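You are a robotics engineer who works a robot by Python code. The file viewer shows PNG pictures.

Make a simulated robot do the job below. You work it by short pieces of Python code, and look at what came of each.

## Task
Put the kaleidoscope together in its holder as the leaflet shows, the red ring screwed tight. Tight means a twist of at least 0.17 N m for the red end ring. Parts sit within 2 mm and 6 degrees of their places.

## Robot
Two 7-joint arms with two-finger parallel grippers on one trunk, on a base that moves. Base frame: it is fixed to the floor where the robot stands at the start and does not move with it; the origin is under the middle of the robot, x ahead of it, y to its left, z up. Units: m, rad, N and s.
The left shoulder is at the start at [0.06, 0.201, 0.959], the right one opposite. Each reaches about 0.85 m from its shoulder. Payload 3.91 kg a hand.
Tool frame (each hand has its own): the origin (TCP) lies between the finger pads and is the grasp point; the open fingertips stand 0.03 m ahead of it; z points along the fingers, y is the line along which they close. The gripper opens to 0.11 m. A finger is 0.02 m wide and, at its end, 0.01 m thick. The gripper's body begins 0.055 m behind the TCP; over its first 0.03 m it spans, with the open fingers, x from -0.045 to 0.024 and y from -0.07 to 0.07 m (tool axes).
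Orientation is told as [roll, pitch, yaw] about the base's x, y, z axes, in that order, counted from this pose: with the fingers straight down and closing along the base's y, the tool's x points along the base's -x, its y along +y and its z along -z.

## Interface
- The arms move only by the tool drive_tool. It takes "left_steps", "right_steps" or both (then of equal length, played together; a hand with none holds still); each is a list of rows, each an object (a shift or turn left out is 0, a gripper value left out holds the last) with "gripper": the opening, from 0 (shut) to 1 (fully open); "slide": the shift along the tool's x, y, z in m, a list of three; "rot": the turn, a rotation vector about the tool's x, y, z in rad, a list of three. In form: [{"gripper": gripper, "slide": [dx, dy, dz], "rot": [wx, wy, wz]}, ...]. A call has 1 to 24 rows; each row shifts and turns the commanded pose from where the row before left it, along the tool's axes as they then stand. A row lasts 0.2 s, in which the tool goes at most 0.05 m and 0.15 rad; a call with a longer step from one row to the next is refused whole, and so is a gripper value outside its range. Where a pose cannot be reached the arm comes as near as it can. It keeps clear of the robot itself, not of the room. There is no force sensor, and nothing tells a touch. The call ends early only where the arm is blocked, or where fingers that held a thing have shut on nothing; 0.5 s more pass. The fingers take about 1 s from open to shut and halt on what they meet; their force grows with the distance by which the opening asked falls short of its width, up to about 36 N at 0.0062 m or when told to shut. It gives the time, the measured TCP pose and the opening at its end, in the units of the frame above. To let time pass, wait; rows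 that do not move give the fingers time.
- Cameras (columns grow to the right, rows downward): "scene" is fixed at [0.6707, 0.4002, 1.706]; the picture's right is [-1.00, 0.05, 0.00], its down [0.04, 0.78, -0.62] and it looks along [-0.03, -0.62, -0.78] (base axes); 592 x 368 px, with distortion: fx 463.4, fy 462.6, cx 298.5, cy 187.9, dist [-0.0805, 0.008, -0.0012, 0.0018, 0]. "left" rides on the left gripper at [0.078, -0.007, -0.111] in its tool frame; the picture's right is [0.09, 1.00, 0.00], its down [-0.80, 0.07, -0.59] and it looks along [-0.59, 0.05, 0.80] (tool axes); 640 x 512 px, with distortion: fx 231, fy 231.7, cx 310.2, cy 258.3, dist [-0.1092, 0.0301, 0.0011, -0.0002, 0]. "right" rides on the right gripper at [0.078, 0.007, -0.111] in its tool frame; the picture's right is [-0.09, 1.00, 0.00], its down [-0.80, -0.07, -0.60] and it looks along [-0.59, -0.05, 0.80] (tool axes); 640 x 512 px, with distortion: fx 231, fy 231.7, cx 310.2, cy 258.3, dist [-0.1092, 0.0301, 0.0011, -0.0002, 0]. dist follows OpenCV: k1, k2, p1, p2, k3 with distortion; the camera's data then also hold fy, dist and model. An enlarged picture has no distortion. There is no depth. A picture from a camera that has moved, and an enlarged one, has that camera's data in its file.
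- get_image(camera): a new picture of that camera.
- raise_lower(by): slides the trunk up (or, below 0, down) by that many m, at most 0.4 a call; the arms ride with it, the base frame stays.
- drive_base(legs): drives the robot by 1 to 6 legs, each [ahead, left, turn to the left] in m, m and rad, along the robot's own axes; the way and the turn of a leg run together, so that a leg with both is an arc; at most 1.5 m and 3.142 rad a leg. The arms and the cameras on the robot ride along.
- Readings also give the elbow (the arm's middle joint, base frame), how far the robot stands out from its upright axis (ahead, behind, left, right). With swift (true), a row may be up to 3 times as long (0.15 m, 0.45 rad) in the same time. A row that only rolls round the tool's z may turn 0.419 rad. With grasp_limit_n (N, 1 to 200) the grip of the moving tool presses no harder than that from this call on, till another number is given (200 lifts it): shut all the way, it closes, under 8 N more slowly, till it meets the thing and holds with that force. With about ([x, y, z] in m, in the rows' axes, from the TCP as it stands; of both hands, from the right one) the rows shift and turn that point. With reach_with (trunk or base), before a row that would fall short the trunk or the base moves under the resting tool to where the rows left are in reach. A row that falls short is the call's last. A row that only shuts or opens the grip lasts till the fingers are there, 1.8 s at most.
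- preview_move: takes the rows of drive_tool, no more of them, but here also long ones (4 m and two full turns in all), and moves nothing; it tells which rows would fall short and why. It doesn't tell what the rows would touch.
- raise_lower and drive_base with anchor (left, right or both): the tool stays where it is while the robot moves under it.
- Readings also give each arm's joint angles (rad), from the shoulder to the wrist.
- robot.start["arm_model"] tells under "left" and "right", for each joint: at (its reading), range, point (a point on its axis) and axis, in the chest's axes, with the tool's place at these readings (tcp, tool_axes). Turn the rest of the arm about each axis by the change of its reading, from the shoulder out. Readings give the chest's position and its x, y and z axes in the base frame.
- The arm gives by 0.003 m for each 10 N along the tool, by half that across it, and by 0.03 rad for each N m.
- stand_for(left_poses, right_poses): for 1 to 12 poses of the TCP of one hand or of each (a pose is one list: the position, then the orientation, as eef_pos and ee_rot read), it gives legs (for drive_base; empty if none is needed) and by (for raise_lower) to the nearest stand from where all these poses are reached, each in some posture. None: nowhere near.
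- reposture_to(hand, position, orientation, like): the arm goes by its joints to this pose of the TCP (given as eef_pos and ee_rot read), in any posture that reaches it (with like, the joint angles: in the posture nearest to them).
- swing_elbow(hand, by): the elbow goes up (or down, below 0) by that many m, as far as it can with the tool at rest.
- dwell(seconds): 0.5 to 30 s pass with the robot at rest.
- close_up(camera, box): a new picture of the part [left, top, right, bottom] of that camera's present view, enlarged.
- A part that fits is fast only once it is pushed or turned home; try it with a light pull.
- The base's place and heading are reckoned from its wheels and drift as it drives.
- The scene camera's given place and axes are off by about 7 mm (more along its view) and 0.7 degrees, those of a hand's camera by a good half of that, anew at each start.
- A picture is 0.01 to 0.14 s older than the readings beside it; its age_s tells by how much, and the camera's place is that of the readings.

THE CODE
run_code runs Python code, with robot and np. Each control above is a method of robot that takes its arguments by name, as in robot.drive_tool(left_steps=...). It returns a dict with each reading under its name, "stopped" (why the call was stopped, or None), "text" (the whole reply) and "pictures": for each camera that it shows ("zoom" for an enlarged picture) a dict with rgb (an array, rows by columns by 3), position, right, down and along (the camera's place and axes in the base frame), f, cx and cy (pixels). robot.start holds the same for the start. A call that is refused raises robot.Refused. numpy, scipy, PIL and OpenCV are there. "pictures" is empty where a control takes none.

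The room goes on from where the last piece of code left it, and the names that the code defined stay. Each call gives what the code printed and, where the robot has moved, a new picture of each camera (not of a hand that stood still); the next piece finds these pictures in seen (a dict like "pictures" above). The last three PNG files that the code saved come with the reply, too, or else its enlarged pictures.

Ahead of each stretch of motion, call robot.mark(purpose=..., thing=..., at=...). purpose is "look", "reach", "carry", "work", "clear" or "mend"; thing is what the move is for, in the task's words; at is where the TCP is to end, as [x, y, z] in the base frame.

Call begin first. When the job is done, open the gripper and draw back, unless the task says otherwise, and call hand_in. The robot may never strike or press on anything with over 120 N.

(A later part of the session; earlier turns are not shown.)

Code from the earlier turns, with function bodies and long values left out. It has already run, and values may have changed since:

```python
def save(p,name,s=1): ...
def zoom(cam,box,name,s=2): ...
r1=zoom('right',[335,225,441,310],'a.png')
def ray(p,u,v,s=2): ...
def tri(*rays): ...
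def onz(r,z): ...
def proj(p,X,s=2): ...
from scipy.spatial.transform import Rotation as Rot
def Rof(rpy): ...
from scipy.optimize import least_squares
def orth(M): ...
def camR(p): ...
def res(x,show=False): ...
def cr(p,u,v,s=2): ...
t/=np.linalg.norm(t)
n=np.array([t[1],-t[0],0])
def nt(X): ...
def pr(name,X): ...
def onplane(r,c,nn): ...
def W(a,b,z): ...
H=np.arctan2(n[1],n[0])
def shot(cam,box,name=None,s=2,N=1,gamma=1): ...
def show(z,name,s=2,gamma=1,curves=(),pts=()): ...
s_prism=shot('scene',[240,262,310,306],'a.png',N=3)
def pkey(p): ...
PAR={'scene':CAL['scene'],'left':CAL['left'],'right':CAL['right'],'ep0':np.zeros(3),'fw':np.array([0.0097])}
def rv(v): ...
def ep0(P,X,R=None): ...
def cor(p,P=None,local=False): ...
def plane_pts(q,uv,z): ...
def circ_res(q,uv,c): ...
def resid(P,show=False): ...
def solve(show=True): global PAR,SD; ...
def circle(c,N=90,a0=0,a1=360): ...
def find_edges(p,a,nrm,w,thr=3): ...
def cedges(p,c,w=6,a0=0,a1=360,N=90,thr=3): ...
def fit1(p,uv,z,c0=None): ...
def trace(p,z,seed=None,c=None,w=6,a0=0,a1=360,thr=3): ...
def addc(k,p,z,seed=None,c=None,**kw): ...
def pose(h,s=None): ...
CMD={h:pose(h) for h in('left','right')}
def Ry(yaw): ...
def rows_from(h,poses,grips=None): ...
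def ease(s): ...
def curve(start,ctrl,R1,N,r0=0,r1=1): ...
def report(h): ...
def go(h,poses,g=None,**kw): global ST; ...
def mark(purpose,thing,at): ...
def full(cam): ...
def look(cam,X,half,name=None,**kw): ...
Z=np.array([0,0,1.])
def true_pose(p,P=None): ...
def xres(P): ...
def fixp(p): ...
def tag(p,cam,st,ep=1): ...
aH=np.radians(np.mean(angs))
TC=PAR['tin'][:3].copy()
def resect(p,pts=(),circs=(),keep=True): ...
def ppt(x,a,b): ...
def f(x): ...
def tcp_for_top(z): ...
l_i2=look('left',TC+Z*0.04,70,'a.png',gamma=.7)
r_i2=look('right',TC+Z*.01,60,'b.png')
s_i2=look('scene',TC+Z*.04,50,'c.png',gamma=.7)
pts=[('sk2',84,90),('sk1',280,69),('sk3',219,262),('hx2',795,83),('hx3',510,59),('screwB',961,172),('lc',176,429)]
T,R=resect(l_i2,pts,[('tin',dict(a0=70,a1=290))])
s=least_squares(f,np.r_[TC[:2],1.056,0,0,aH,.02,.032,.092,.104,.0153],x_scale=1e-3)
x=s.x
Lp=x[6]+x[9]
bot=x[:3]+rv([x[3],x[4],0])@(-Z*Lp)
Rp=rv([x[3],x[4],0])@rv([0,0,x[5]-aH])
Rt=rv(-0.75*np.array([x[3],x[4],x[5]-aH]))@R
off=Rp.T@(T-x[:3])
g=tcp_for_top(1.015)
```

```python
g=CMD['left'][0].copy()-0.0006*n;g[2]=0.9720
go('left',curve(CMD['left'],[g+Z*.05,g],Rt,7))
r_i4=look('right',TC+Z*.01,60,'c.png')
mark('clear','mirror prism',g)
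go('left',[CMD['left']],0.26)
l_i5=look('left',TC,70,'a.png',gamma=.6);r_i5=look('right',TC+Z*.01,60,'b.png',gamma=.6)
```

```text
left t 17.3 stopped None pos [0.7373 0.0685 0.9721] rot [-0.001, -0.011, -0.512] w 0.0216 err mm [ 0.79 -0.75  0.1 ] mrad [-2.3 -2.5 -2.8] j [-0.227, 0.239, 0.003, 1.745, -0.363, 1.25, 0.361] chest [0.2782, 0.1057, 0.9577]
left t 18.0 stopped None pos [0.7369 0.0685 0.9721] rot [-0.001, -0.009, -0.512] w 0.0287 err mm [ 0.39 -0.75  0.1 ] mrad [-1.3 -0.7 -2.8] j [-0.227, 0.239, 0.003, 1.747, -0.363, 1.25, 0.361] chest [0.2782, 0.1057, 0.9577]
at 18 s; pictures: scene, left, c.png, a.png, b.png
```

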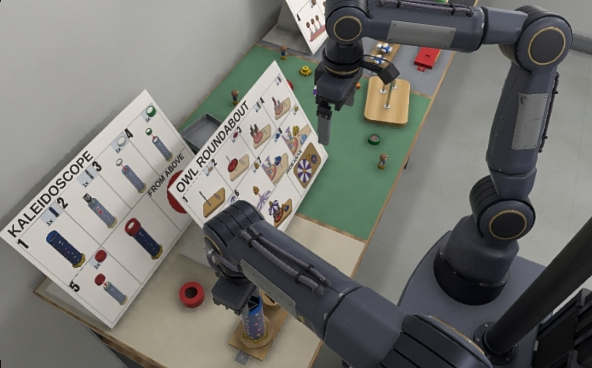

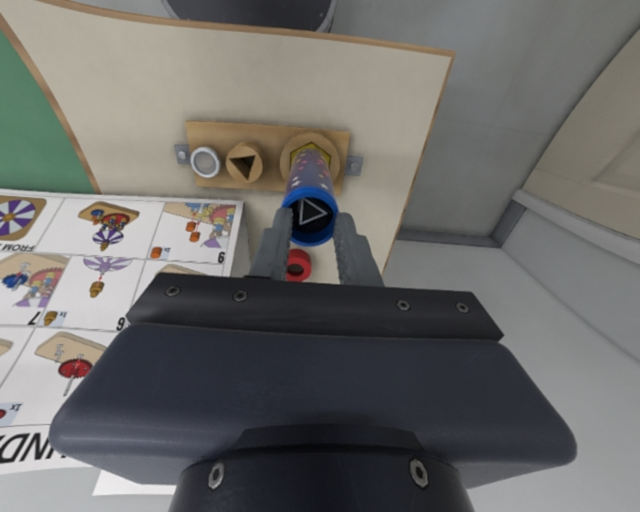

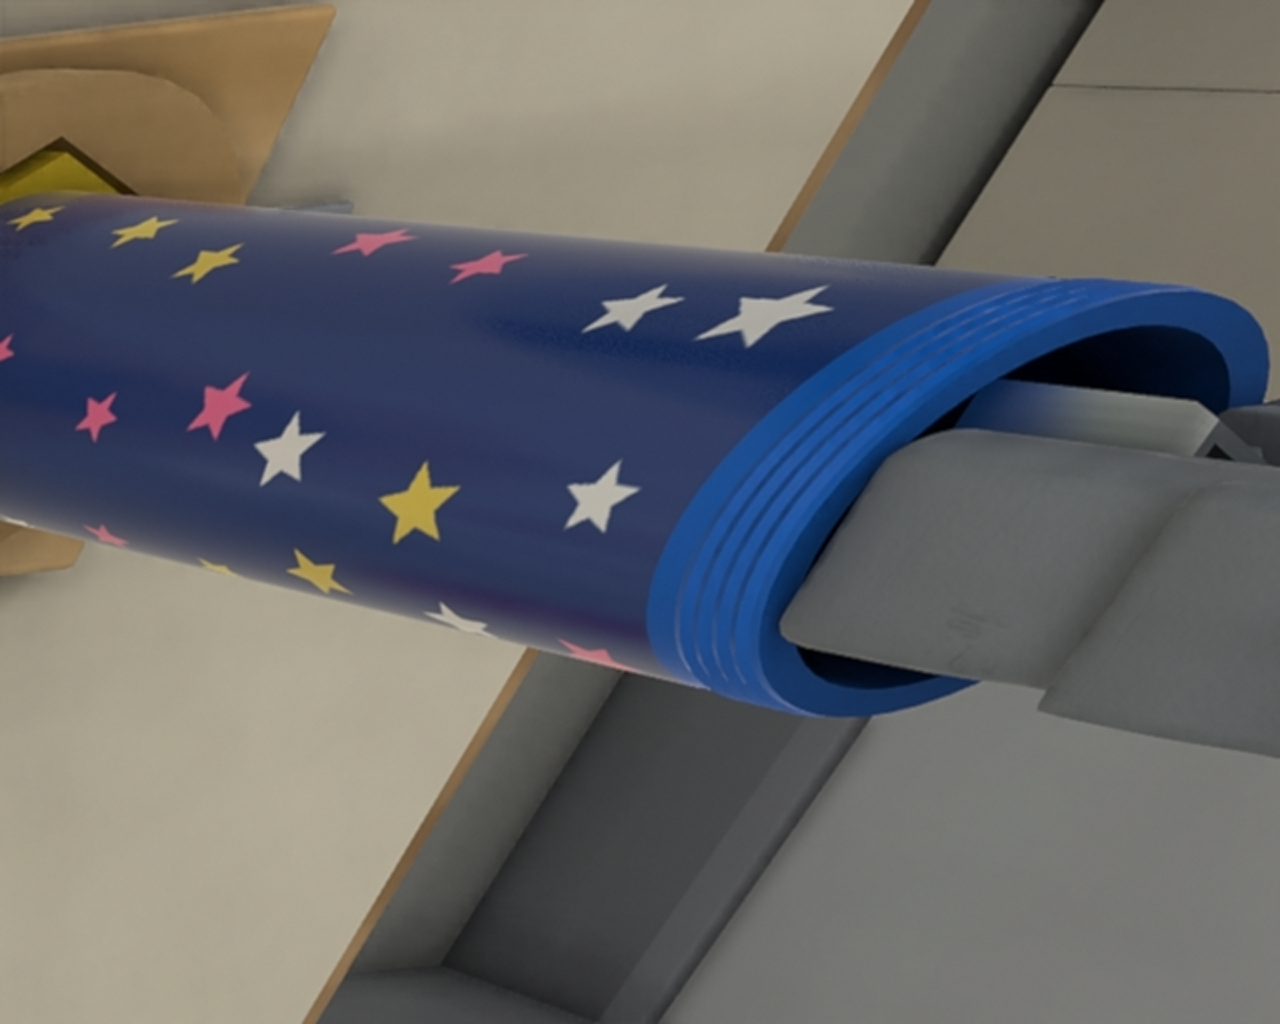

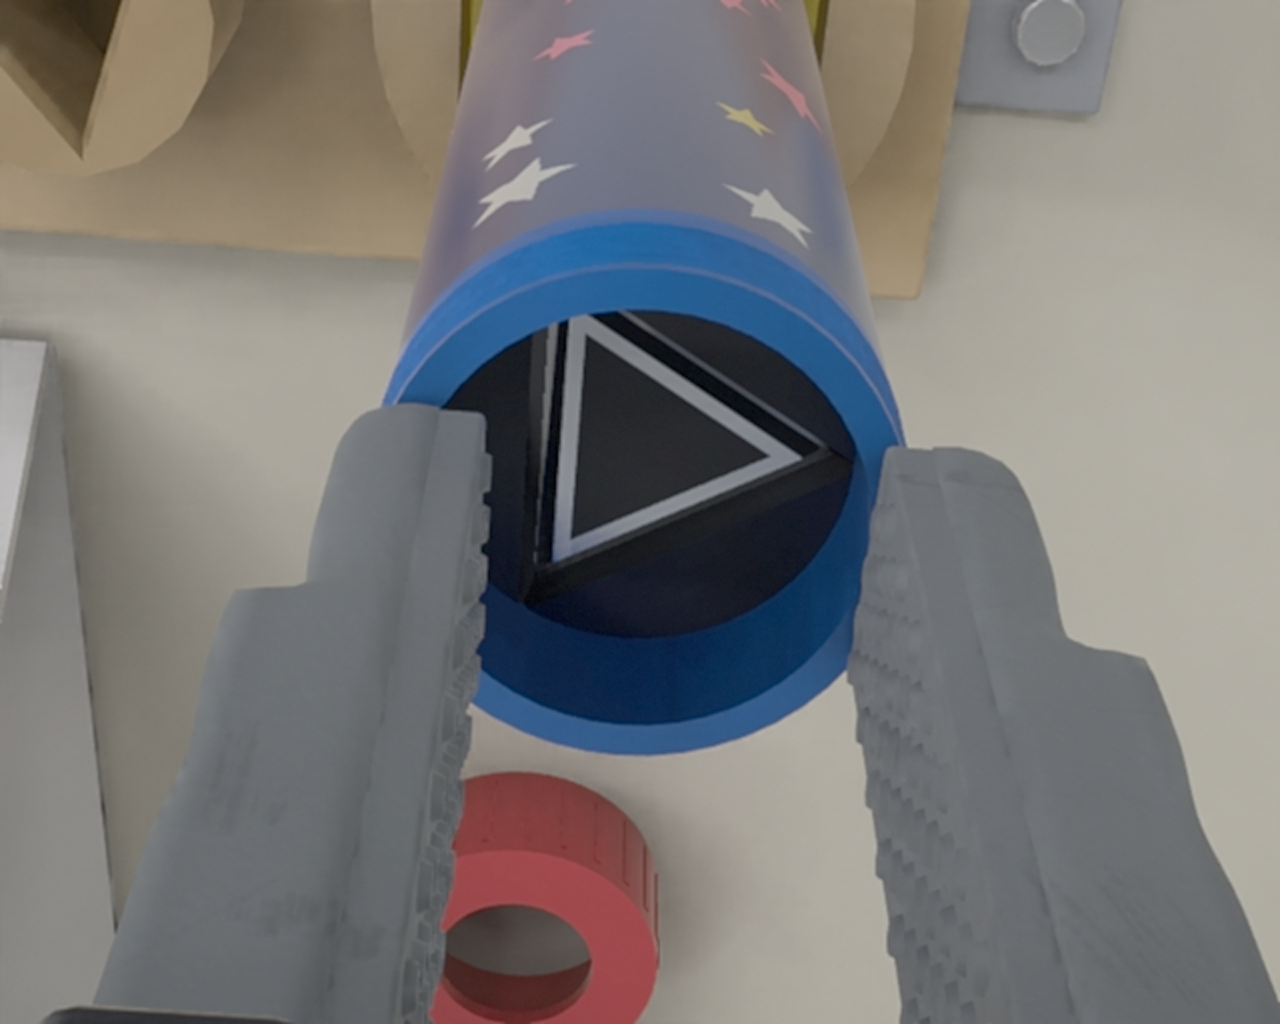

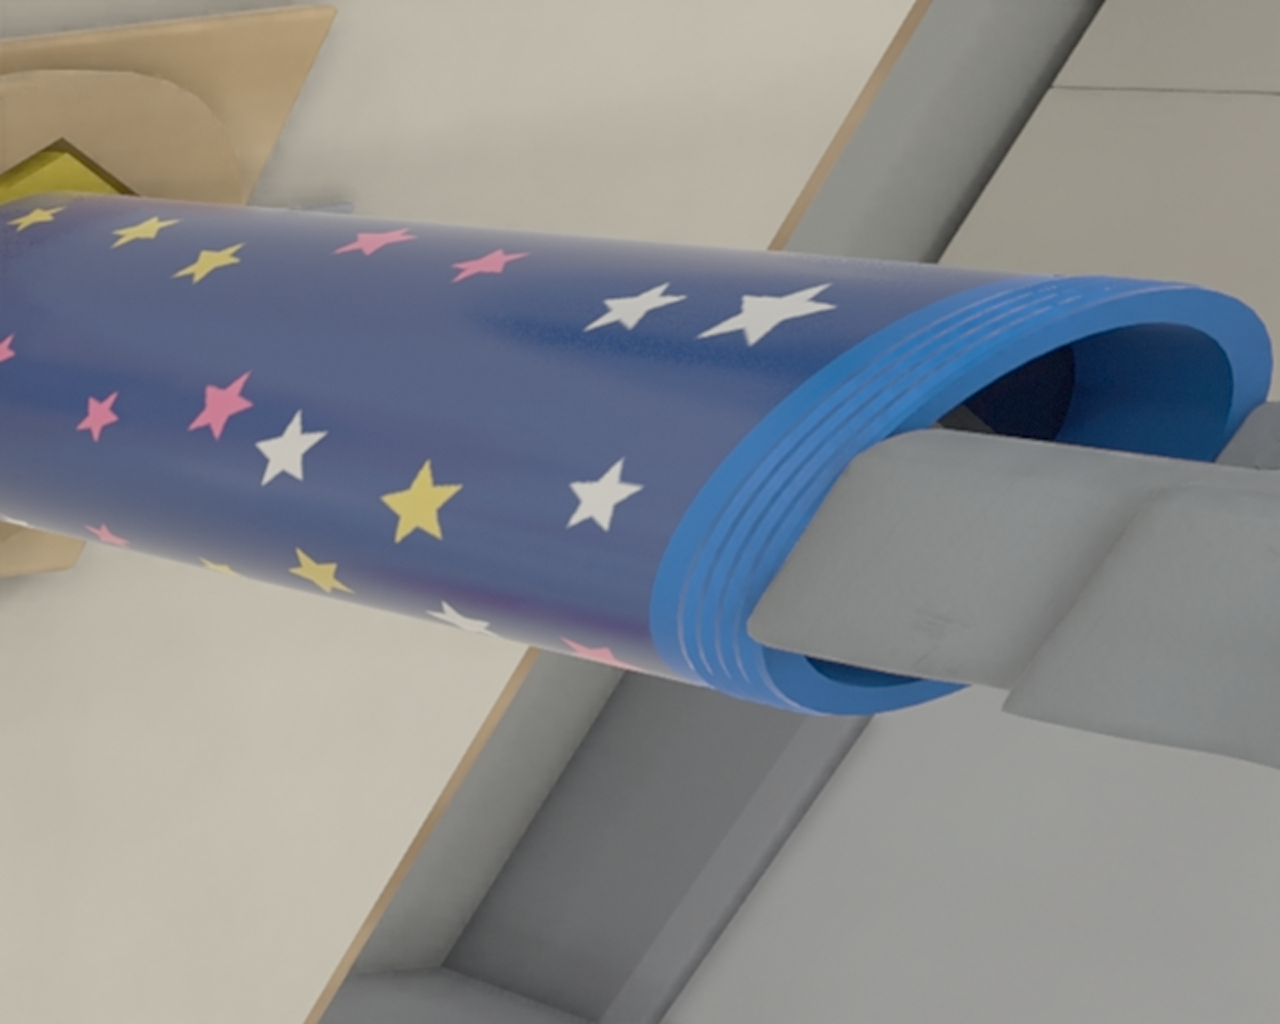

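```python
l_i6=shot('left',[165,110,385,286],'a.png',N=3)
solve(False);TC=PAR['tin'][:3].copy();D=PAR['din'].copy();print(TC,D,PAR['mat'])
T,R=resect(l_i5,[('sk3',82,160),('screwB',1050,30),('lc',48,342)],[('tin',dict(a0=70,a1=200))],keep=False);print(T,CMD['left'][0])
for z in(.920,.923,.926,.929):
    V=np.array([onz(cr(l_i5,*q),z) for q in[(587,331),(770,456),(571,541)]]);print(z,(V.mean(0)-TC)*1000,np.linalg.norm(V-V.mean(0),axis=1)*1000)
for d in(.005,.006,.007,.008): print(d,(fit1(r1,[(352,461),(385,433),(440,419),(490,432),(512,455)],D[2]-d)-np.r_[D[:3],0])*1000,(fit1(s_prism,[(640,401),(680,416),(722,419),(780,401),(830,351)],D[2]-d)-np.r_[D[:3],0])*1000)
show(r1,'b.png',curves=[circle([D[0],D[1],D[2]-d,.0174],60) for d in(.0008,.0072)])
for k in('sk1','sk2','sk3','hx1','hx2','hx3','screw','screwB','lc'): print(k,proj(cor(l_i6),PAR[k]).round(1))
```

```text
chi2 156.20994799714617 1685 185
scene [ -2.73   6.18  -2.19 -12.61   9.91   1.62] [1.12 1.13 1.32 1.24 1.32 1.29]
left [-1.57  3.3   3.17  0.91 -3.44  2.08] [0.24 0.23 0.27 1.35 1.38 1.18]
right [ 0.98  0.05  9.4  -5.04 -2.95  3.72] [0.27 0.26 0.33 1.44 1.35 1.17]
ep0 [-0.25  1.86 -0.77] [0.62 1.06 1.55]
fw [9.5] [0.08]
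('right', array([ 0.4142, -0.1624,  1.1017])) [-0.23 -0.61 -0.05  0.85 -0.75  0.08] [0.46 0.52 0.42 1.14 1.16 1.26]
('left', array([0.4105, 0.1753, 1.0959])) [-0.46 -0.53 -0.16 -0.77  0.92 -0.97] [0.56 0.62 0.57 1.04 1.14 1.19]
('left', array([0.7199, 0.0584, 1.0961])) [ 0.26 -0.31 -0.14  0.2  -0.81  1.16] [0.34 0.34 0.34 0.8  0.82 0.86]
('right', array([ 0.5587, -0.2377,  1.1017])) [ 0.12 -0.27  0.01  0.1   0.45 -0.3 ] [0.46 0.43 0.38 0.96 1.03 1.1 ]
('left', array([0.6994, 0.0043, 0.9536])) [ 0.18 -0.07  0.95  0.62  0.42 -1.2 ] [0.34 0.33 0.4  1.03 1.03 1.01]
('right', array([ 0.5583, -0.2377,  1.1018])) [ 0.06 -0.32  0.39 -0.31  0.5  -0.26] [0.53 0.49 0.52 1.07 1.21 1.26]
('left', array([0.7354, 0.0685, 1.0985])) [-0.14  0.8   0.69  0.19  0.53 -0.21] [0.36 0.36 0.45 0.87 0.89 1.09]
('left', array([0.7384, 0.0683, 1.0718])) [-0.66  0.13 -0.18 -0.22 -0.64  0.12] [0.35 0.36 0.43 0.87 0.9  1.09]
('right', array([ 0.5584, -0.2376,  1.1018])) [ 0.16  0.   -0.17 -0.24 -0.08 -0.24] [0.54 0.51 0.48 1.04 1.14 1.27]
[0.7355 0.0654 0.9405] [ 0.6777 -0.0451  0.805   0.0139] [ 0.4821 -0.1357  0.7791]
left [735.85  65.45 940.54  17.78] 82 0.66
resect [-0.69  0.11  0.7   0.42 -1.17 -0.33] cost 9.4 [ 1.  -0.   1.2  0.1 -1.6  0.5]
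[0.7364 0.0681 0.9728] [0.7365 0.0693 0.972 ]
0.92 [  2.4951  -0.8754 -20.54  ] [11.279  11.0411 11.2535]
0.923 [  1.1921  -0.2668 -17.54  ] [11.0707 10.8372 11.0457]
0.926 [ -0.1109   0.3418 -14.54  ] [10.8624 10.6333 10.8379]
0.929 [ -1.4139   0.9503 -11.54  ] [10.6541 10.4294 10.63  ]
0.005 [-1.7804 -0.5589 -5.     17.2195] [-0.3566  1.4482 -5.     16.9287]
0.006 [-0.9556 -0.2918 -6.     17.262 ] [-0.3527  0.9505 -6.     16.9474]
0.007 [-0.1308 -0.0247 -7.     17.3045] [-0.3487  0.4528 -7.     16.9662]
0.008 [ 0.694   0.2424 -8.     17.3469] [-0.3447 -0.0449 -8.     16.9849]
sk1 [[551.  294.4]]
sk2 [[392.4 311. ]]
sk3 [[508.2 443.4]]
hx1 [[860.7 218.8]]
hx2 [[968.4 301.4]]
hx3 [[739.9 282.2]]
screw [[120.  281.1]]
screwB [[1097.7  364.4]]
lc [[485.6 554.7]]
at 18 s; pictures: a.png, b.png
```

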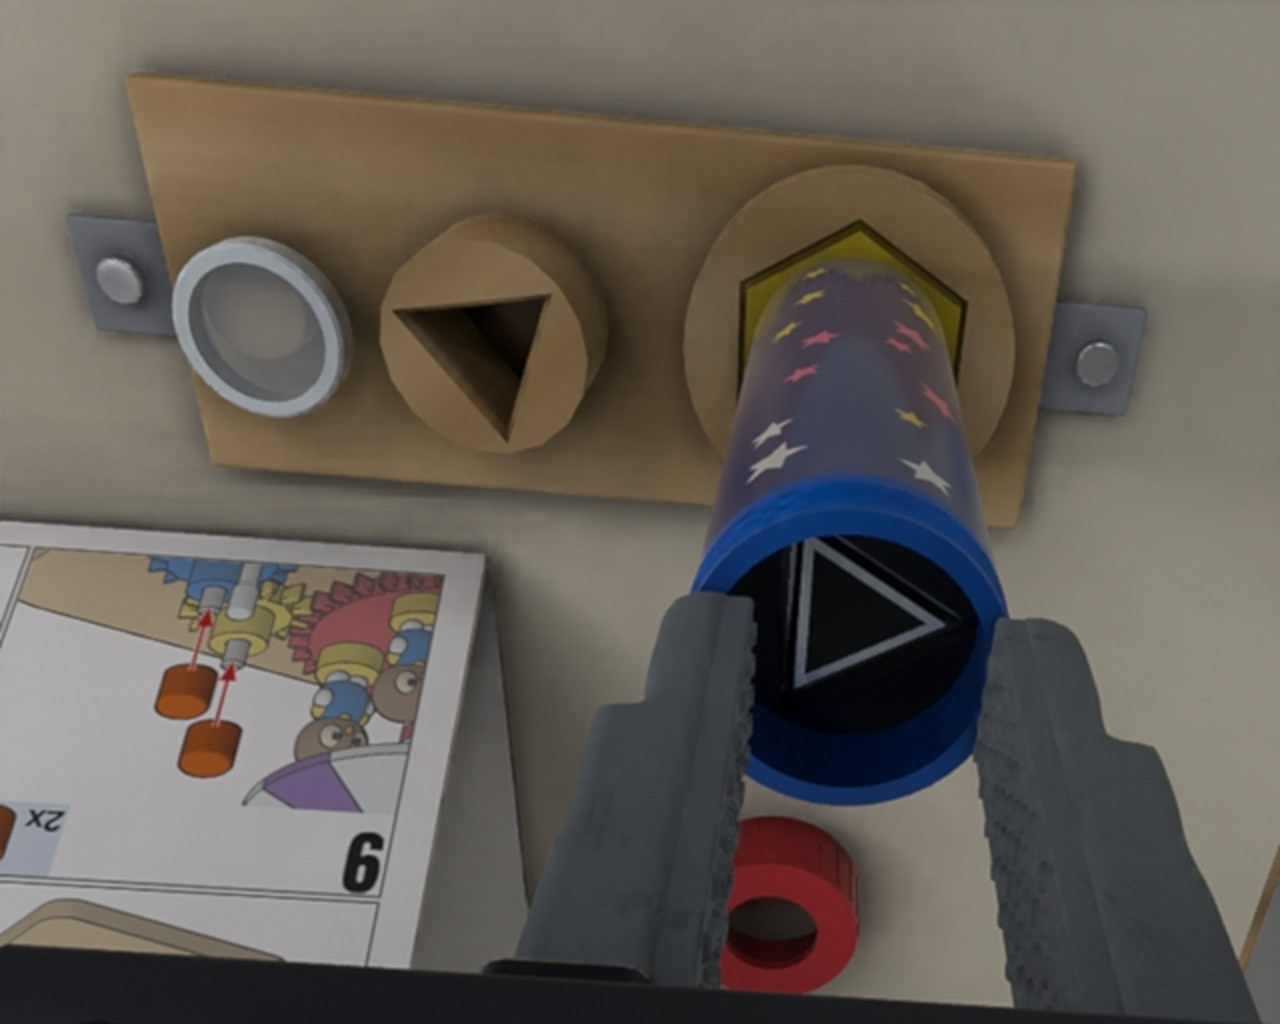

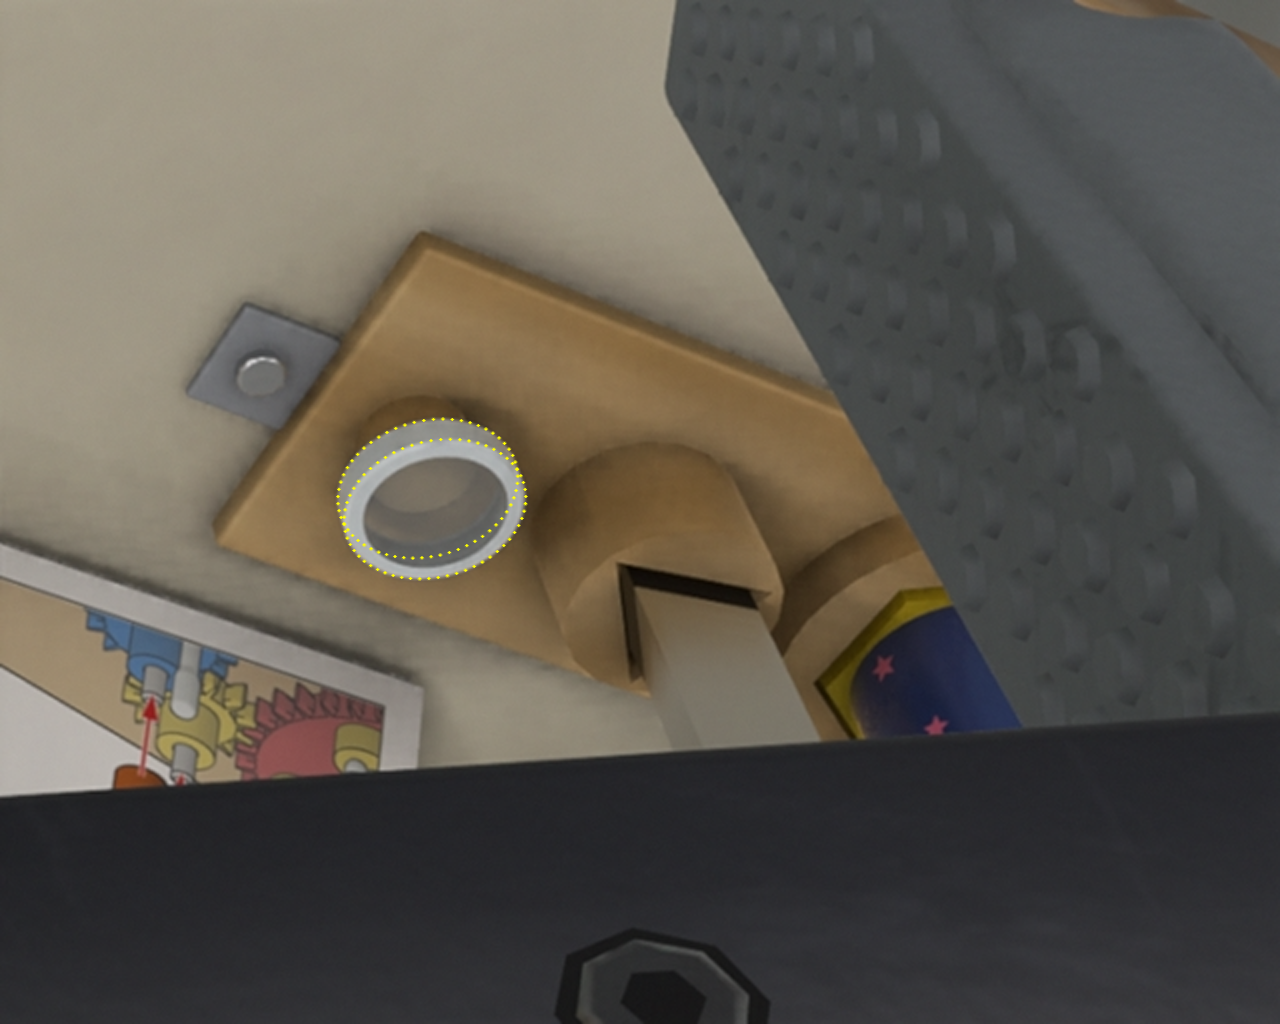

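```python
def boxpts(x0,x1,y0,y1,z0,z1,d=.008):
    g=[np.linspace(a,b,max(2,int(abs(b-a)/d)+1)) for a,b in((x0,x1),(y0,y1),(z0,z1))];return np.stack(np.meshgrid(*g),-1).reshape(-1,3)
def handpts(w):
    P=[boxpts(-.026,.026,-.078,.078,-.11,-.055),boxpts(-.055,-.026,-.03,.03,-.12,-.06),boxpts(.03,.102,-.03,.03,-.15,-.09)]
    for s in(-1,1): P+=[boxpts(-.01,.01,s*w/2,s*(w/2+.01),0,.03,.004),boxpts(-.012,.012,s*w/2,s*(w/2+.02),-.055,0)]
    a=np.linspace(0,6.28,24);P+=[np.c_[.05*np.cos(a),.05*np.sin(a),0*a+z] for z in np.arange(-.25,-.11,.01)]
    return np.vstack(P)
def leafd(X,n0,n1,t0,t1):
    a=np.array([n0,.782]);b=np.array([n1,1.046]);q=np.c_[X@n,X[:,2]];s=np.clip((q-a)@(b-a)/((b-a)@(b-a)),0,1)
    d=np.linalg.norm(q-a-s[:,None]*(b-a),axis=1);tt=X@t;return np.hypot(d,np.maximum(0,np.maximum(t0-tt,tt-t1))).min()
def cyld(X,c,r): return np.hypot(np.maximum(0,np.linalg.norm(X[:,:2]-c[:2],axis=1)-r),np.maximum(0,X[:,2]-c[2])).min()
SK=np.mean([PAR[k] for k in('sk1','sk2','sk3')],0)
def clear(ps,w):
    Hp=handpts(w);o=[]
    for T,R in ps:
        X=T+Hp@R.T;o.append([cyld(X,TC,.0215),cyld(X,SK,.024),leafd(X,.672,.825,-.095,.327),leafd(X,.886,1.034,.119,.54),cyld(X,PAR['owl']+Z*.012,.014),cyld(X,W(.593,-.336,.95),.006)])
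    print('tube,socket,owl leaflet,kal leaflet,owl,pole');print((np.array(o)*1000).round().astype(int).T)
CMD['left']=(T,R)
yawD=H+np.radians(58);pre=D[:3]+Z*(.03+.008)
a=pre.copy();a[2]=1.01
ps=curve(CMD['left'],[T+Z*.045,a,a-Z*.03,pre+Z*.08,pre],Ry(yawD),14,.05,.7);clear(ps,.046)
mark('reach','clear disc',D[:3]+Z*.026)
go('left',ps,[None,0.42]+[None]*12)
l_d3=look('left',D[:3],130,'a.png');r_d3=look('right',D[:3]+Z*.02,55,'b.png')
```

```text
tube,socket,owl leaflet,kal leaflet,owl,pole
[[ 11  21  27  30  30  41  56  63  60  47  41  41  41  41]
 [138 146 152 155 153 144 128 105  81  59  39  22  10   7]
 [138 137 134 129 124 116 105  91  77  66  56  47  40  35]
 [312 315 315 313 308 301 289 276 263 252 242 234 227 223]
 [493 488 477 461 443 424 400 374 355 342 333 325 320 317]
 [669 660 643 623 601 580 557 534 521 516 515 514 514 514]]
left t 21.2 stopped None pos [ 0.6784 -0.044   0.844 ] rot [0.0, 0.003, 0.516] w 0.0467 err mm [0.73 1.05 1.04] mrad [-1.5  2.6  5.5] j [-0.494, 0.613, -0.11, 1.827, -0.337, 0.871, 1.669] chest [0.2783, 0.1053, 0.9577]
at 21 s; pictures: scene, left, a.png, b.png
```

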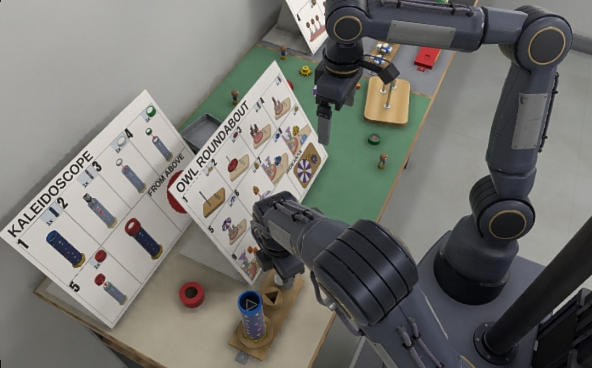

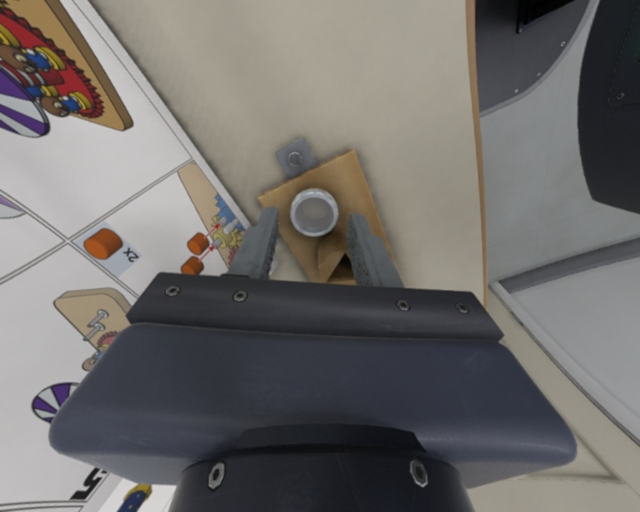

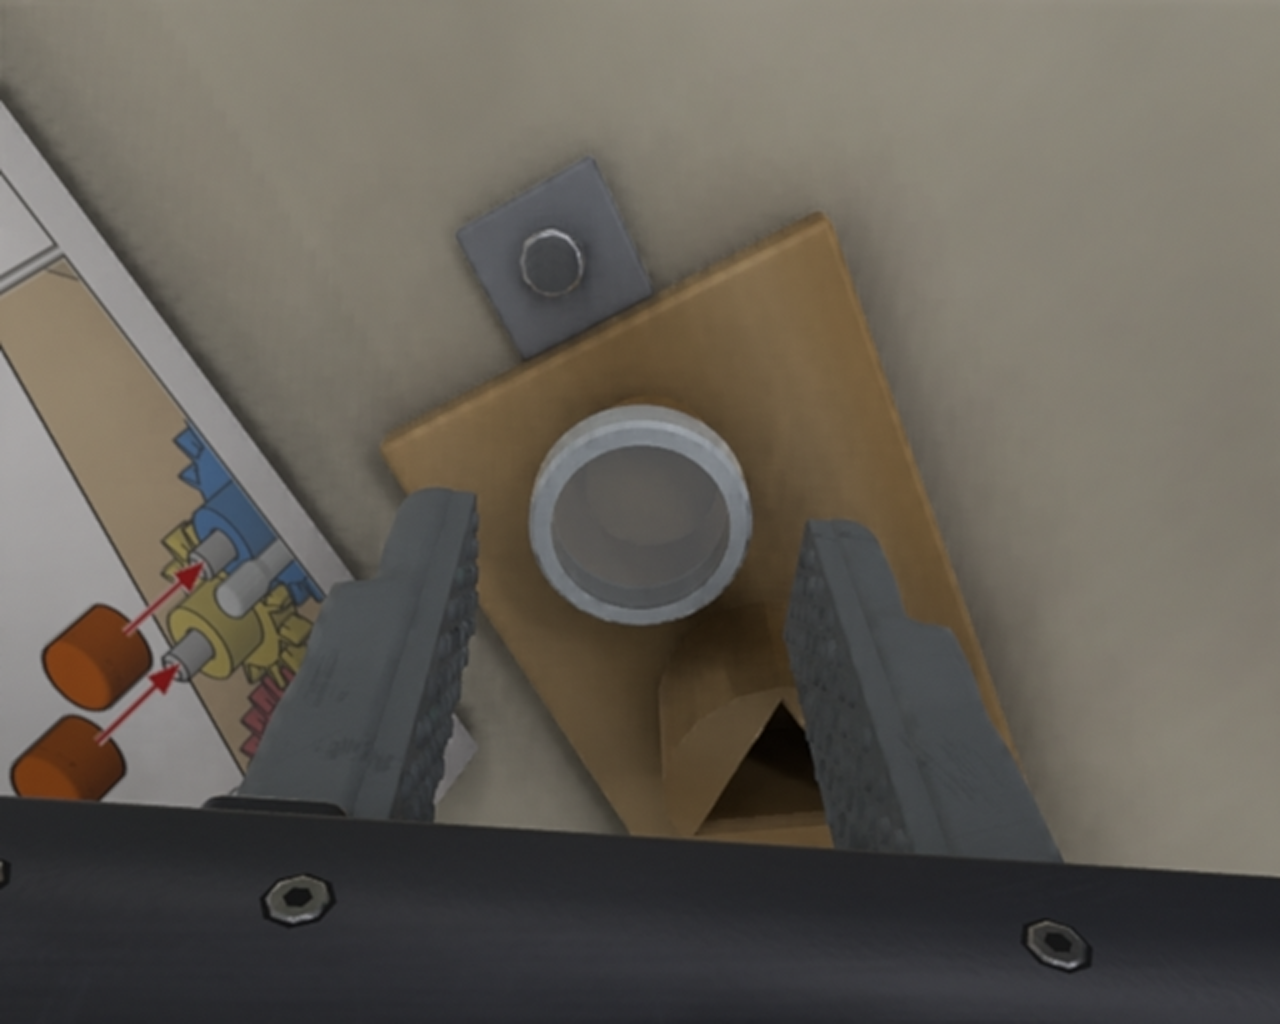

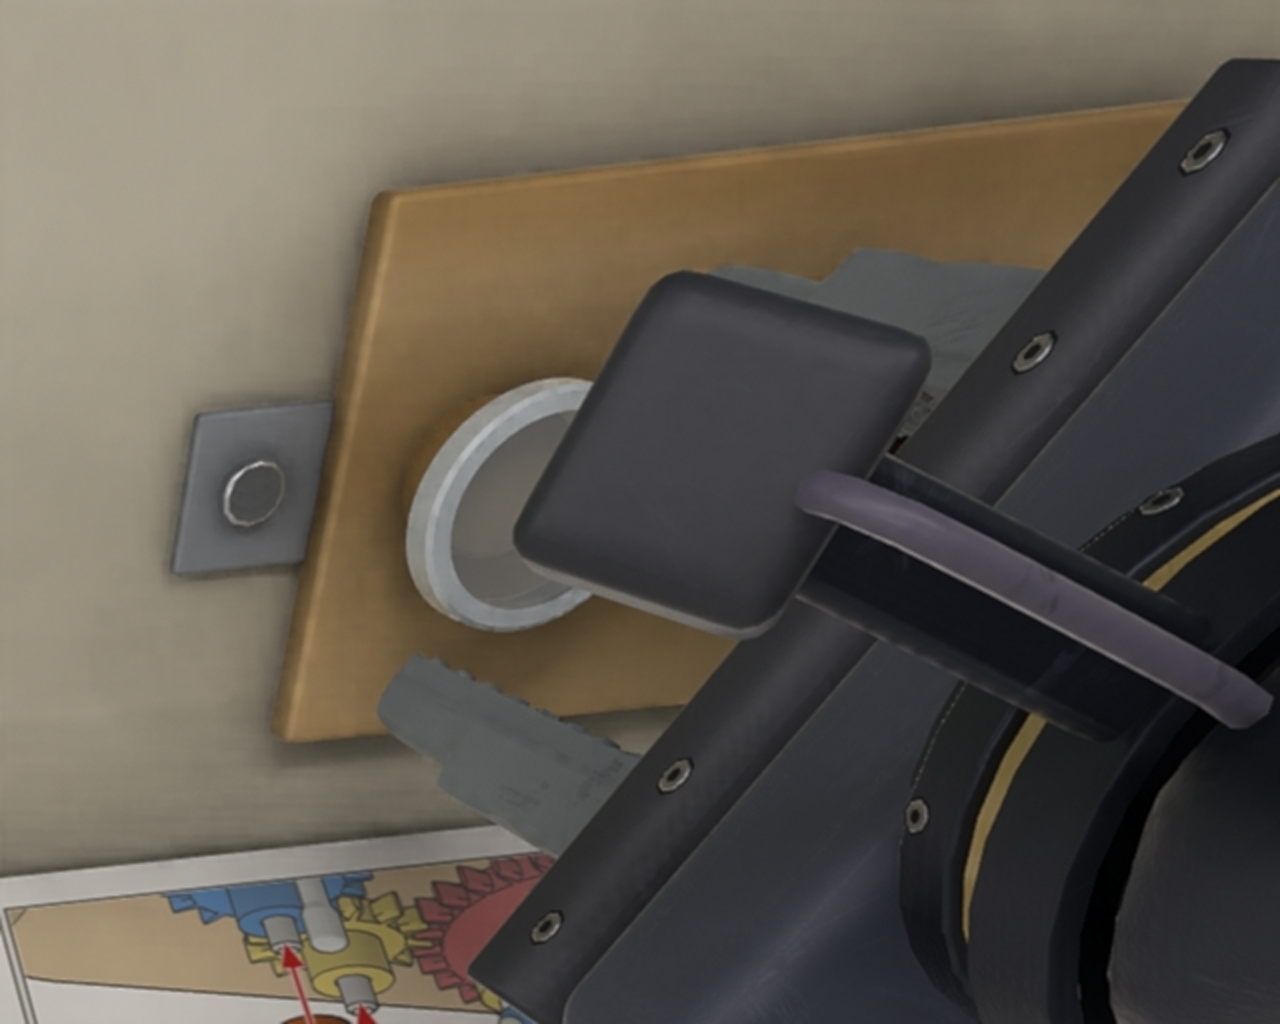

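```python
pts=[('screw',551,264),('tab1',591,157),('tab2',458,237),('sk2',782,700),('sk3',693,836),('lc',479,745)]
resect(l_d3,pts,keep=False)
T,R=resect(l_d3,pts,[('din',{})]);print('true',T,'cmd',CMD['left'][0],Rot.from_matrix(R@CMD['left'][1].T).as_rotvec())
resect(r_d3,[('screw',254,494),('tab1',196,414),('tab2',172,575)],[('din',dict(a0=190,a1=330))],keep=False)
tip=T+R@np.array([.0095,-.0237,.03]);print(proj(cor(r_d3),tip),proj(cor(l_d3),tip),tri(cr(r_d3,414,655),cr(l_d3,476,493)),tip)
print('disc in tool',R.T@(D[:3]-T)*1000)
```

```text
resect [-0.05 -0.35  0.64 -0.32 -1.08  1.22] cost 13.3 [ 0.8  0.1 -0.6  1.  -0.9 -1.4 -0.1 -1.   0.8 -0.3 -0.   2.1]
left [677.61 -45.1  804.96  13.91] 90 0.22
resect [ 0.01 -0.31  0.64 -0.54 -0.77  1.13] cost 15.0 [ 0.8 -0.2 -0.7  0.7 -0.9 -1.7 -0.  -1.2  0.9 -0.4 -0.   2. ]
true [ 0.6786 -0.0451  0.8447] cmd [ 0.6777 -0.0451  0.843 ] [-0.0024  0.0014  0.0068]
right [677.66 -46.04 804.96  13.89] 90 0.17
resect [ 0.17  0.81 -0.54  1.23  0.21 -0.33] cost 17.3 [-0.5 -1.   1.4  2.   1.7 -1.9]
[[416.1858 650.545 ]] [[476.7561 492.4701]] (array([ 0.6833, -0.0702,  0.8126]), [0.2, 0.2]) [ 0.682  -0.0704  0.8148]
disc in tool [ 0.7255  0.5456 39.771 ]
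at 21 s; pictures: none, as the robot has not moved
```

```python
CMD['left']=(T,R)
G=D[:3]+Z*(0.03-0.0046);Rg=rv([0.0012,-0.0007,0])@R
ps=curve(CMD['left'],[G+Z*0.007,G],Rg,3)
go('left',ps+[ps[-1]],[None]*3+[0.0],grasp_limit_n=12)
l_d4=look('left',D[:3],130,'a.png');l_d5=look('left',D[:3],55,'b.png')
for k in('screw','tab1','tab2','sk2','sk3','lc'): print(k,proj(cor(l_d4),PAR[k]).round(1))
```

```text
left t 23.6 stopped None pos [ 0.6777 -0.0468  0.8268] rot [0.0, -0.002, 0.515] w 0.0336 err mm [ 0.03 -1.75 -3.56] mrad [ 2.2 -2.4 -2.3] j [-0.497, 0.648, -0.12, 1.84, -0.347, 0.824, 1.682] chest [0.2782, 0.1052, 0.9577]
screw [[539.7 235.9]]
tab1 [[581.6 121.1]]
tab2 [[435.8 204.4]]
sk2 [[790.4 705.7]]
sk3 [[693.8 845.6]]
lc [[462.4 741.4]]
at 24 s; pictures: scene, left, a.png, b.png
```

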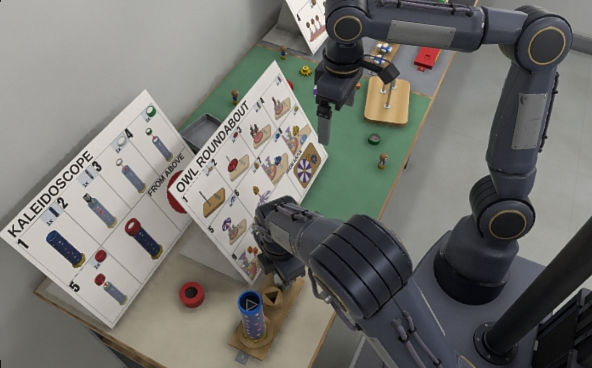

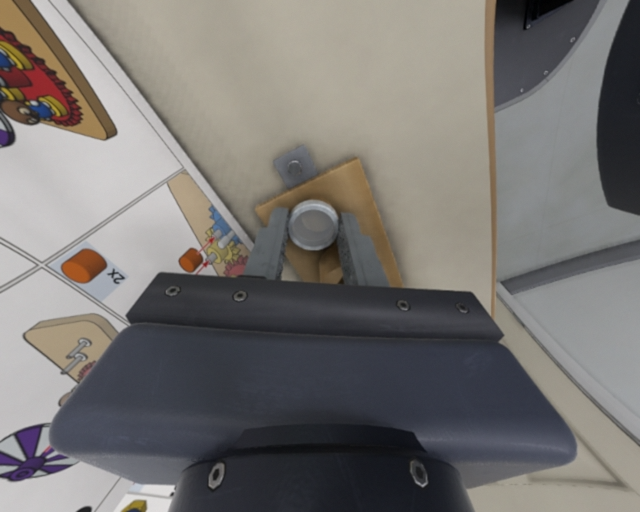

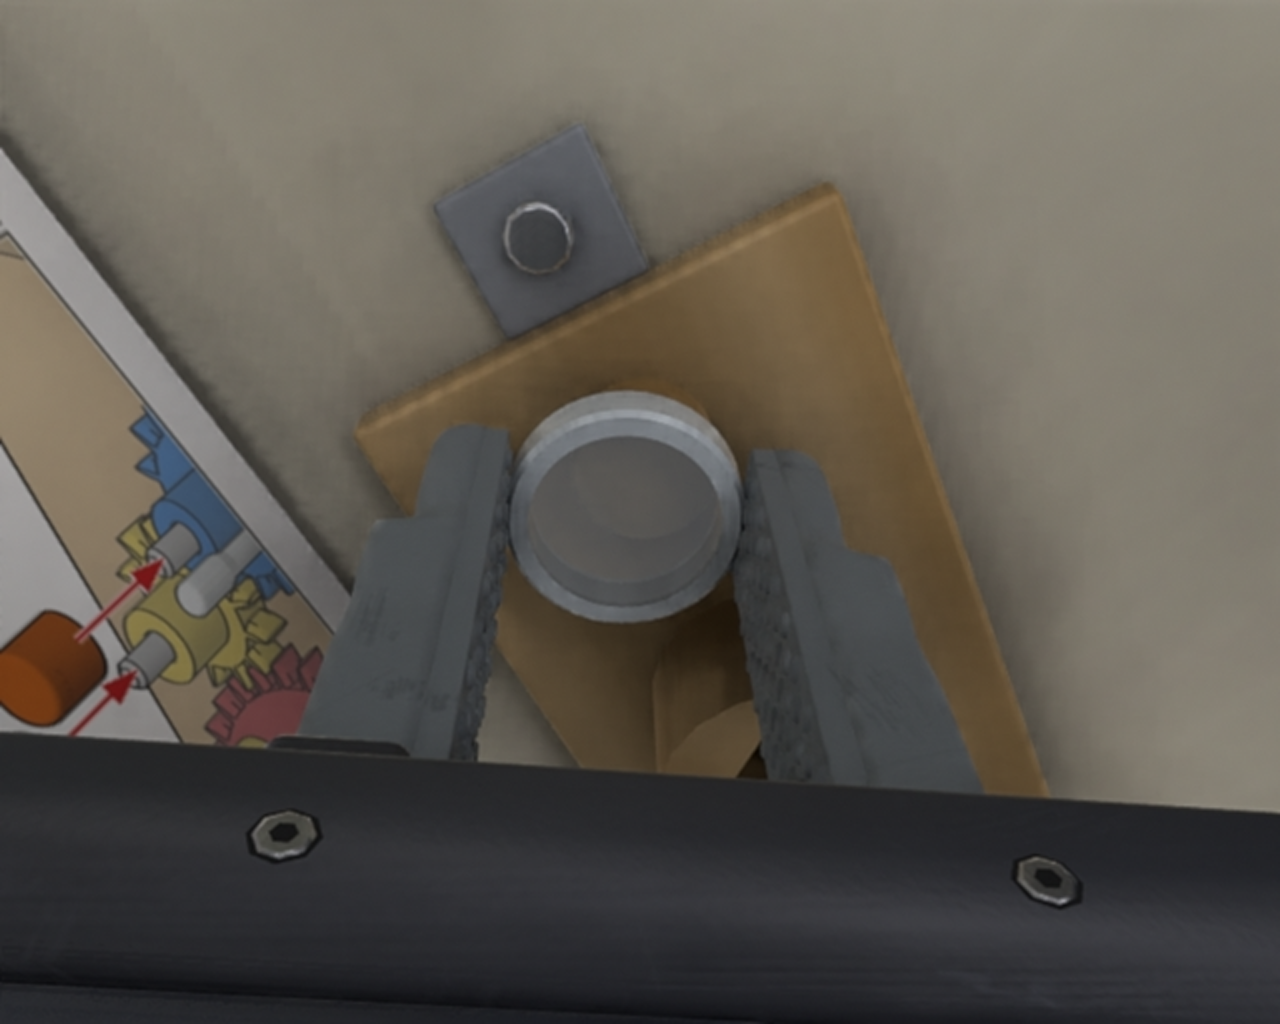

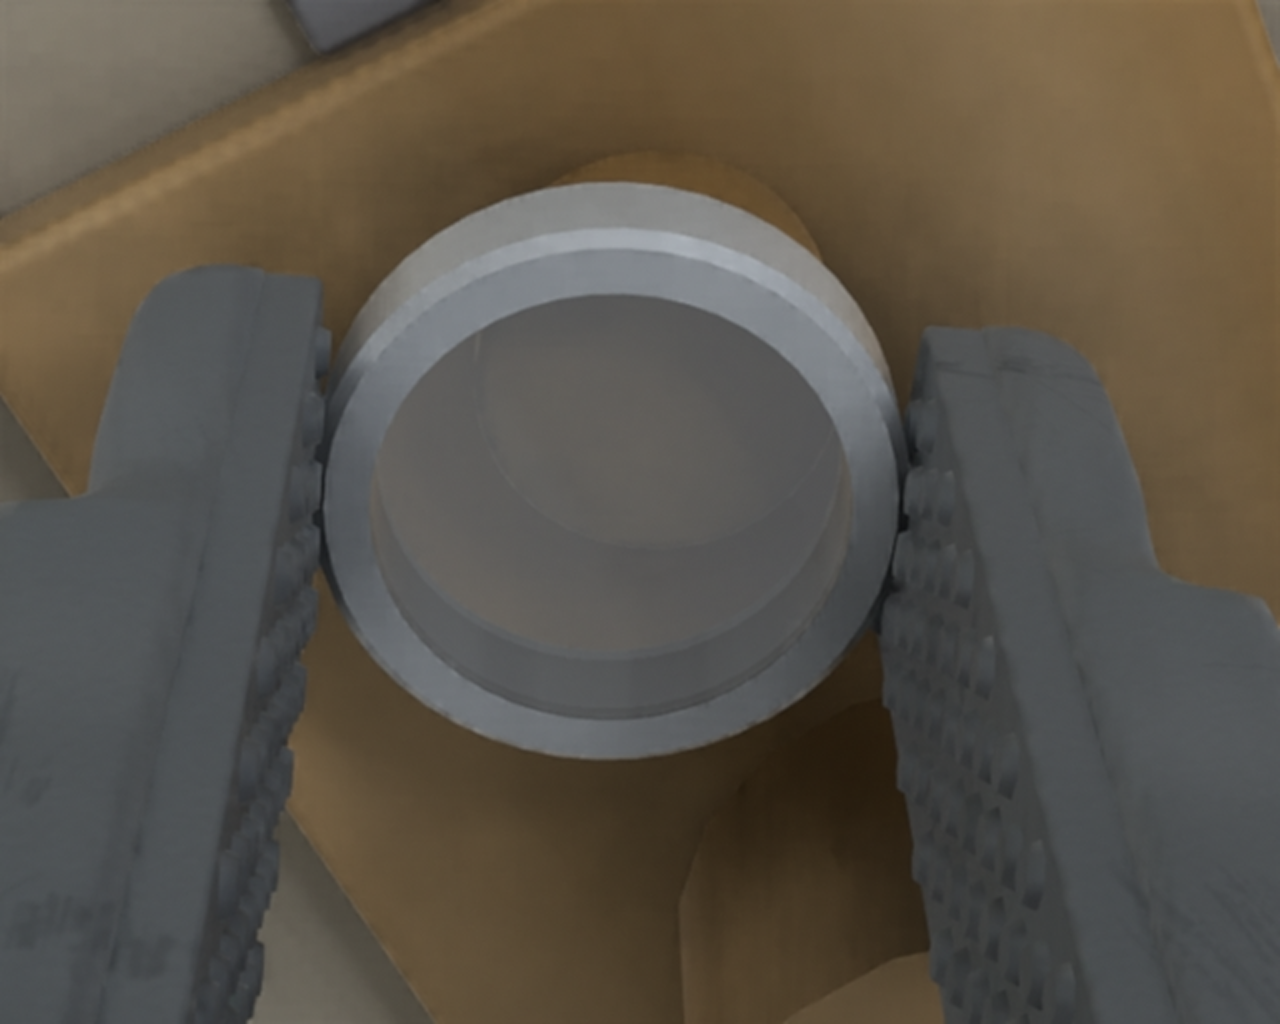

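```python
T,R=resect(l_d4,[('screw',538,239),('tab1',581,125),('tab2',435,208)],keep=False);print(T,CMD['left'][0],l_d4['T']['left'][0],l_d4['raw'][0])
c,uv=trace(l_d5,D[2],[(374,490),(612,294),(851,505),(610,719)])
def circ3(c,nrm,r,N=120):
    a=np.linspace(0,2*np.pi,N,endpoint=False);e1=np.cross([0,1,0],nrm);e1/=np.linalg.norm(e1);e2=np.cross(nrm,e1)
    return c+r*(np.cos(a)[:,None]*e1+np.sin(a)[:,None]*e2)
def c3res(q,uv,c,nrm,r):
    x=((uv[:,0]+.5)/2-.5-q['cx'])/q['f'];y=((uv[:,1]+.5)/2-.5-q['cy'])/q['f']
    d=q['along']+x[:,None]*q['right']+y[:,None]*q['down'];X=q['position']+d*(((c-q['position'])@nrm)/(d@nrm))[:,None]
    d=X-c;Y=c+d*(r/np.linalg.norm(d,axis=1))[:,None];a=proj(q,Y);b=proj(q,Y+np.cross(nrm,d)*1e-2)-a;b/=np.linalg.norm(b,axis=1)[:,None]
    e=uv-a;return e[:,0]*b[:,1]-e[:,1]*b[:,0]
def fitobj(obs,c0,tilt_sd=0.1):
    # obs: (picture, edge points, depth under the top, radius)
    qs=[cor(o[0]) for o in obs]
    def f(x):
        nr=rv([x[3],x[4],0])@Z
        return np.concatenate([c3res(q,o[1],x[:3]-nr*o[2],nr,o[3])*4/np.sqrt(len(o[1])) for q,o in zip(qs,obs)]+[x[3:]/tilt_sd])
    s=least_squares(f,np.r_[c0[:3],0,0],x_scale=1e-3);print('obj',(s.x*1000).round(2),'sd',(np.sqrt(np.diag(np.linalg.inv(s.jac.T@s.jac)))*1000).round(2),'cost',round(2*s.cost,1));return s.x
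x=fitobj([(l_d5,uv,0,D[3])],c);print('in tool',R.T@(x[:3]-T)*1000,R.T@(c[:3]-T)*1000)
```

```text
resect [-0.44 -0.12 -0.08 -0.04  0.08  0.02] cost 1.1 [ 0.6  0.2 -0.4 -0.2 -0.1 -0.2]
[ 0.6775 -0.0469  0.8277] [ 0.6777 -0.0451  0.8304] [ 0.6779 -0.0468  0.8278] [ 0.6777 -0.0468  0.8268]
left [678.06 -46.56 804.96  13.85] 75 0.68
obj [678.27 -46.4  804.49  -1.25  -4.97] sd [0.12 0.09 0.28 5.41 6.13] cost 1.1
in tool [-0.9078  0.0782 23.2126] [-0.6528  0.0358 22.7454]
at 24 s; pictures: none, as the robot has not moved
```

```python
dt=np.array([-.0008,.00005,.023])
CMD['left']=(T,R)
R1=rv([0,0,H-yawD])@R
g=TC+Z*(.008+.005)-R1@dt
a=T.copy();a[2]=1.01
mark('carry','clear disc',TC+Z*.030)
ps=curve(CMD['left'],[T+Z*.09,a-Z*.02,a,a+Z*.01,g+Z*.045,g],R1,14,.4,.92);clear(ps,.034)
print([ (round(np.linalg.norm((p[0]-TC)[:2]),3),round(p[0][2]-.031-TC[2],3)) for p in ps])
go('left',ps+[ps[-1]]*2)
l_e1=shot('left',[165,110,385,286],'a.png',N=3);l_e2=look('left',TC+Z*.005,50,'b.png');r_e1=look('right',TC,42,'c.png')
def predict(p,ks=('sk1','sk2','sk3','hx1','hx2','hx3','screw','screwB','lc')):
    print({k:tuple(float(v) for v in proj(cor(p),PAR[k])[0].round(0)) for k in ks})
predict(l_e1)
```

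```text
tube,socket,owl leaflet,kal leaflet,owl,pole
[[ 43  43  43  46  60  77  75  66  50  39  34  26  16   6]
 [  8  12  30  52  78 105 133 157 165 164 160 152 143 134]
 [ 35  42  52  64  77  91 109 123 130 134 138 142 141 138]
 [220 227 237 248 261 275 293 307 315 318 320 319 315 310]
 [314 319 327 337 350 366 389 421 440 458 474 487 492 491]
 [512 512 512 513 516 521 538 568 591 615 638 657 666 668]]
[(np.float64(0.126), np.float64(-0.133)), (np.float64(0.126), np.float64(-0.118)), (np.float64(0.126), np.float64(-0.098)), (np.float64(0.126), np.float64(-0.075)), (np.float64(0.126), np.float64(-0.049)), (np.float64(0.125), np.float64(-0.021)), (np.float64(0.122), np.float64(0.007)), (np.float64(0.107), np.float64(0.03)), (np.float64(0.081), np.float64(0.039)), (np.float64(0.055), np.float64(0.038)), (np.float64(0.032), np.float64(0.033)), (np.float64(0.014), np.float64(0.025)), (np.float64(0.003), np.float64(0.015)), (np.float64(0.001), np.float64(0.005))]
Traceback (most recent call last):
  File "code34", line 9, in <module>
    go('left',ps+[ps[-1]]*2)
    ~~^^^^^^^^^^^^^^^^^^^^^^
  File "code17", line 26, in go
    ST=robot.drive_tool(**{h+'_steps':rows_from(h,poses,grips)},**kw);CMD[h]=poses[-1];report(h);return ST
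Refused: row 7 steps farther than a row can; nothing moved
at 24 s; pictures: scene
```

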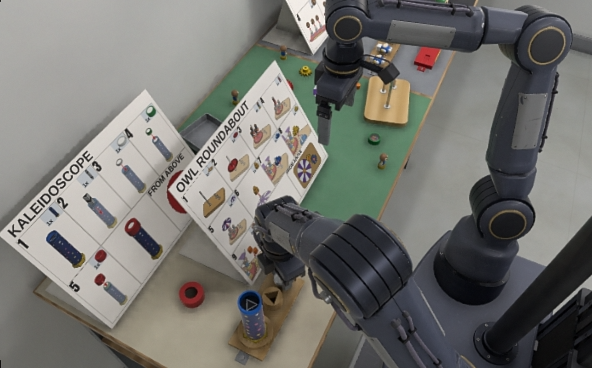

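```python
ps=curve(CMD['left'],[T+Z*.09,a-Z*.02,a,a+Z*.01,g+Z*.045,g],R1,15,.27,.95);clear(ps,.034)
print(max(np.linalg.norm(r['rot']) for r in rows_from('left',ps)))
go('left',ps+[ps[-1]]*2)
l_e1=shot('left',[165,110,385,286],'a.png',N=3);l_e2=look('left',TC+Z*.005,50,'b.png');r_e1=look('right',TC,42,'c.png')
def predict(p,ks=('sk1','sk2','sk3','hx1','hx2','hx3','screw','screwB','lc')):
    print({k:tuple(float(v) for v in proj(cor(p),PAR[k])[0].round(0)) for k in ks})
predict(l_e1)
```

```text
tube,socket,owl leaflet,kal leaflet,owl,pole
[[ 43  43  43  44  54  71  72  70  59  46  38  33  25  15   6]
 [  8  10  25  46  69  94 120 146 162 165 164 158 151 142 134]
 [ 34  41  50  61  73  88 103 117 128 133 135 138 141 141 138]
 [219 226 235 245 257 272 288 302 313 317 319 320 318 315 310]
 [314 318 325 334 346 361 382 405 426 445 462 477 488 492 491]
 [512 512 512 513 516 524 537 556 575 599 621 641 658 667 668]]
0.13135522863680535
left t 27.1 stopped None pos [0.7372 0.0692 0.9762] rot [-0.003, 0.002, -0.494] w 0.0336 err mm [ 2.46  3.42 -0.34] mrad [-0.5  4.9  2.3] j [-0.243, 0.241, -0.012, 1.73, -0.349, 1.271, 0.37] chest [0.2783, 0.1056, 0.9577]
{'sk1': (558.0, 290.0), 'sk2': (401.0, 303.0), 'sk3': (512.0, 437.0), 'hx1': (865.0, 222.0), 'hx2': (970.0, 306.0), 'hx3': (745.0, 282.0), 'screw': (130.0, 270.0), 'screwB': (1096.0, 371.0), 'lc': (487.0, 549.0)}
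at 27 s; pictures: scene, left, a.png, b.png, c.png
```

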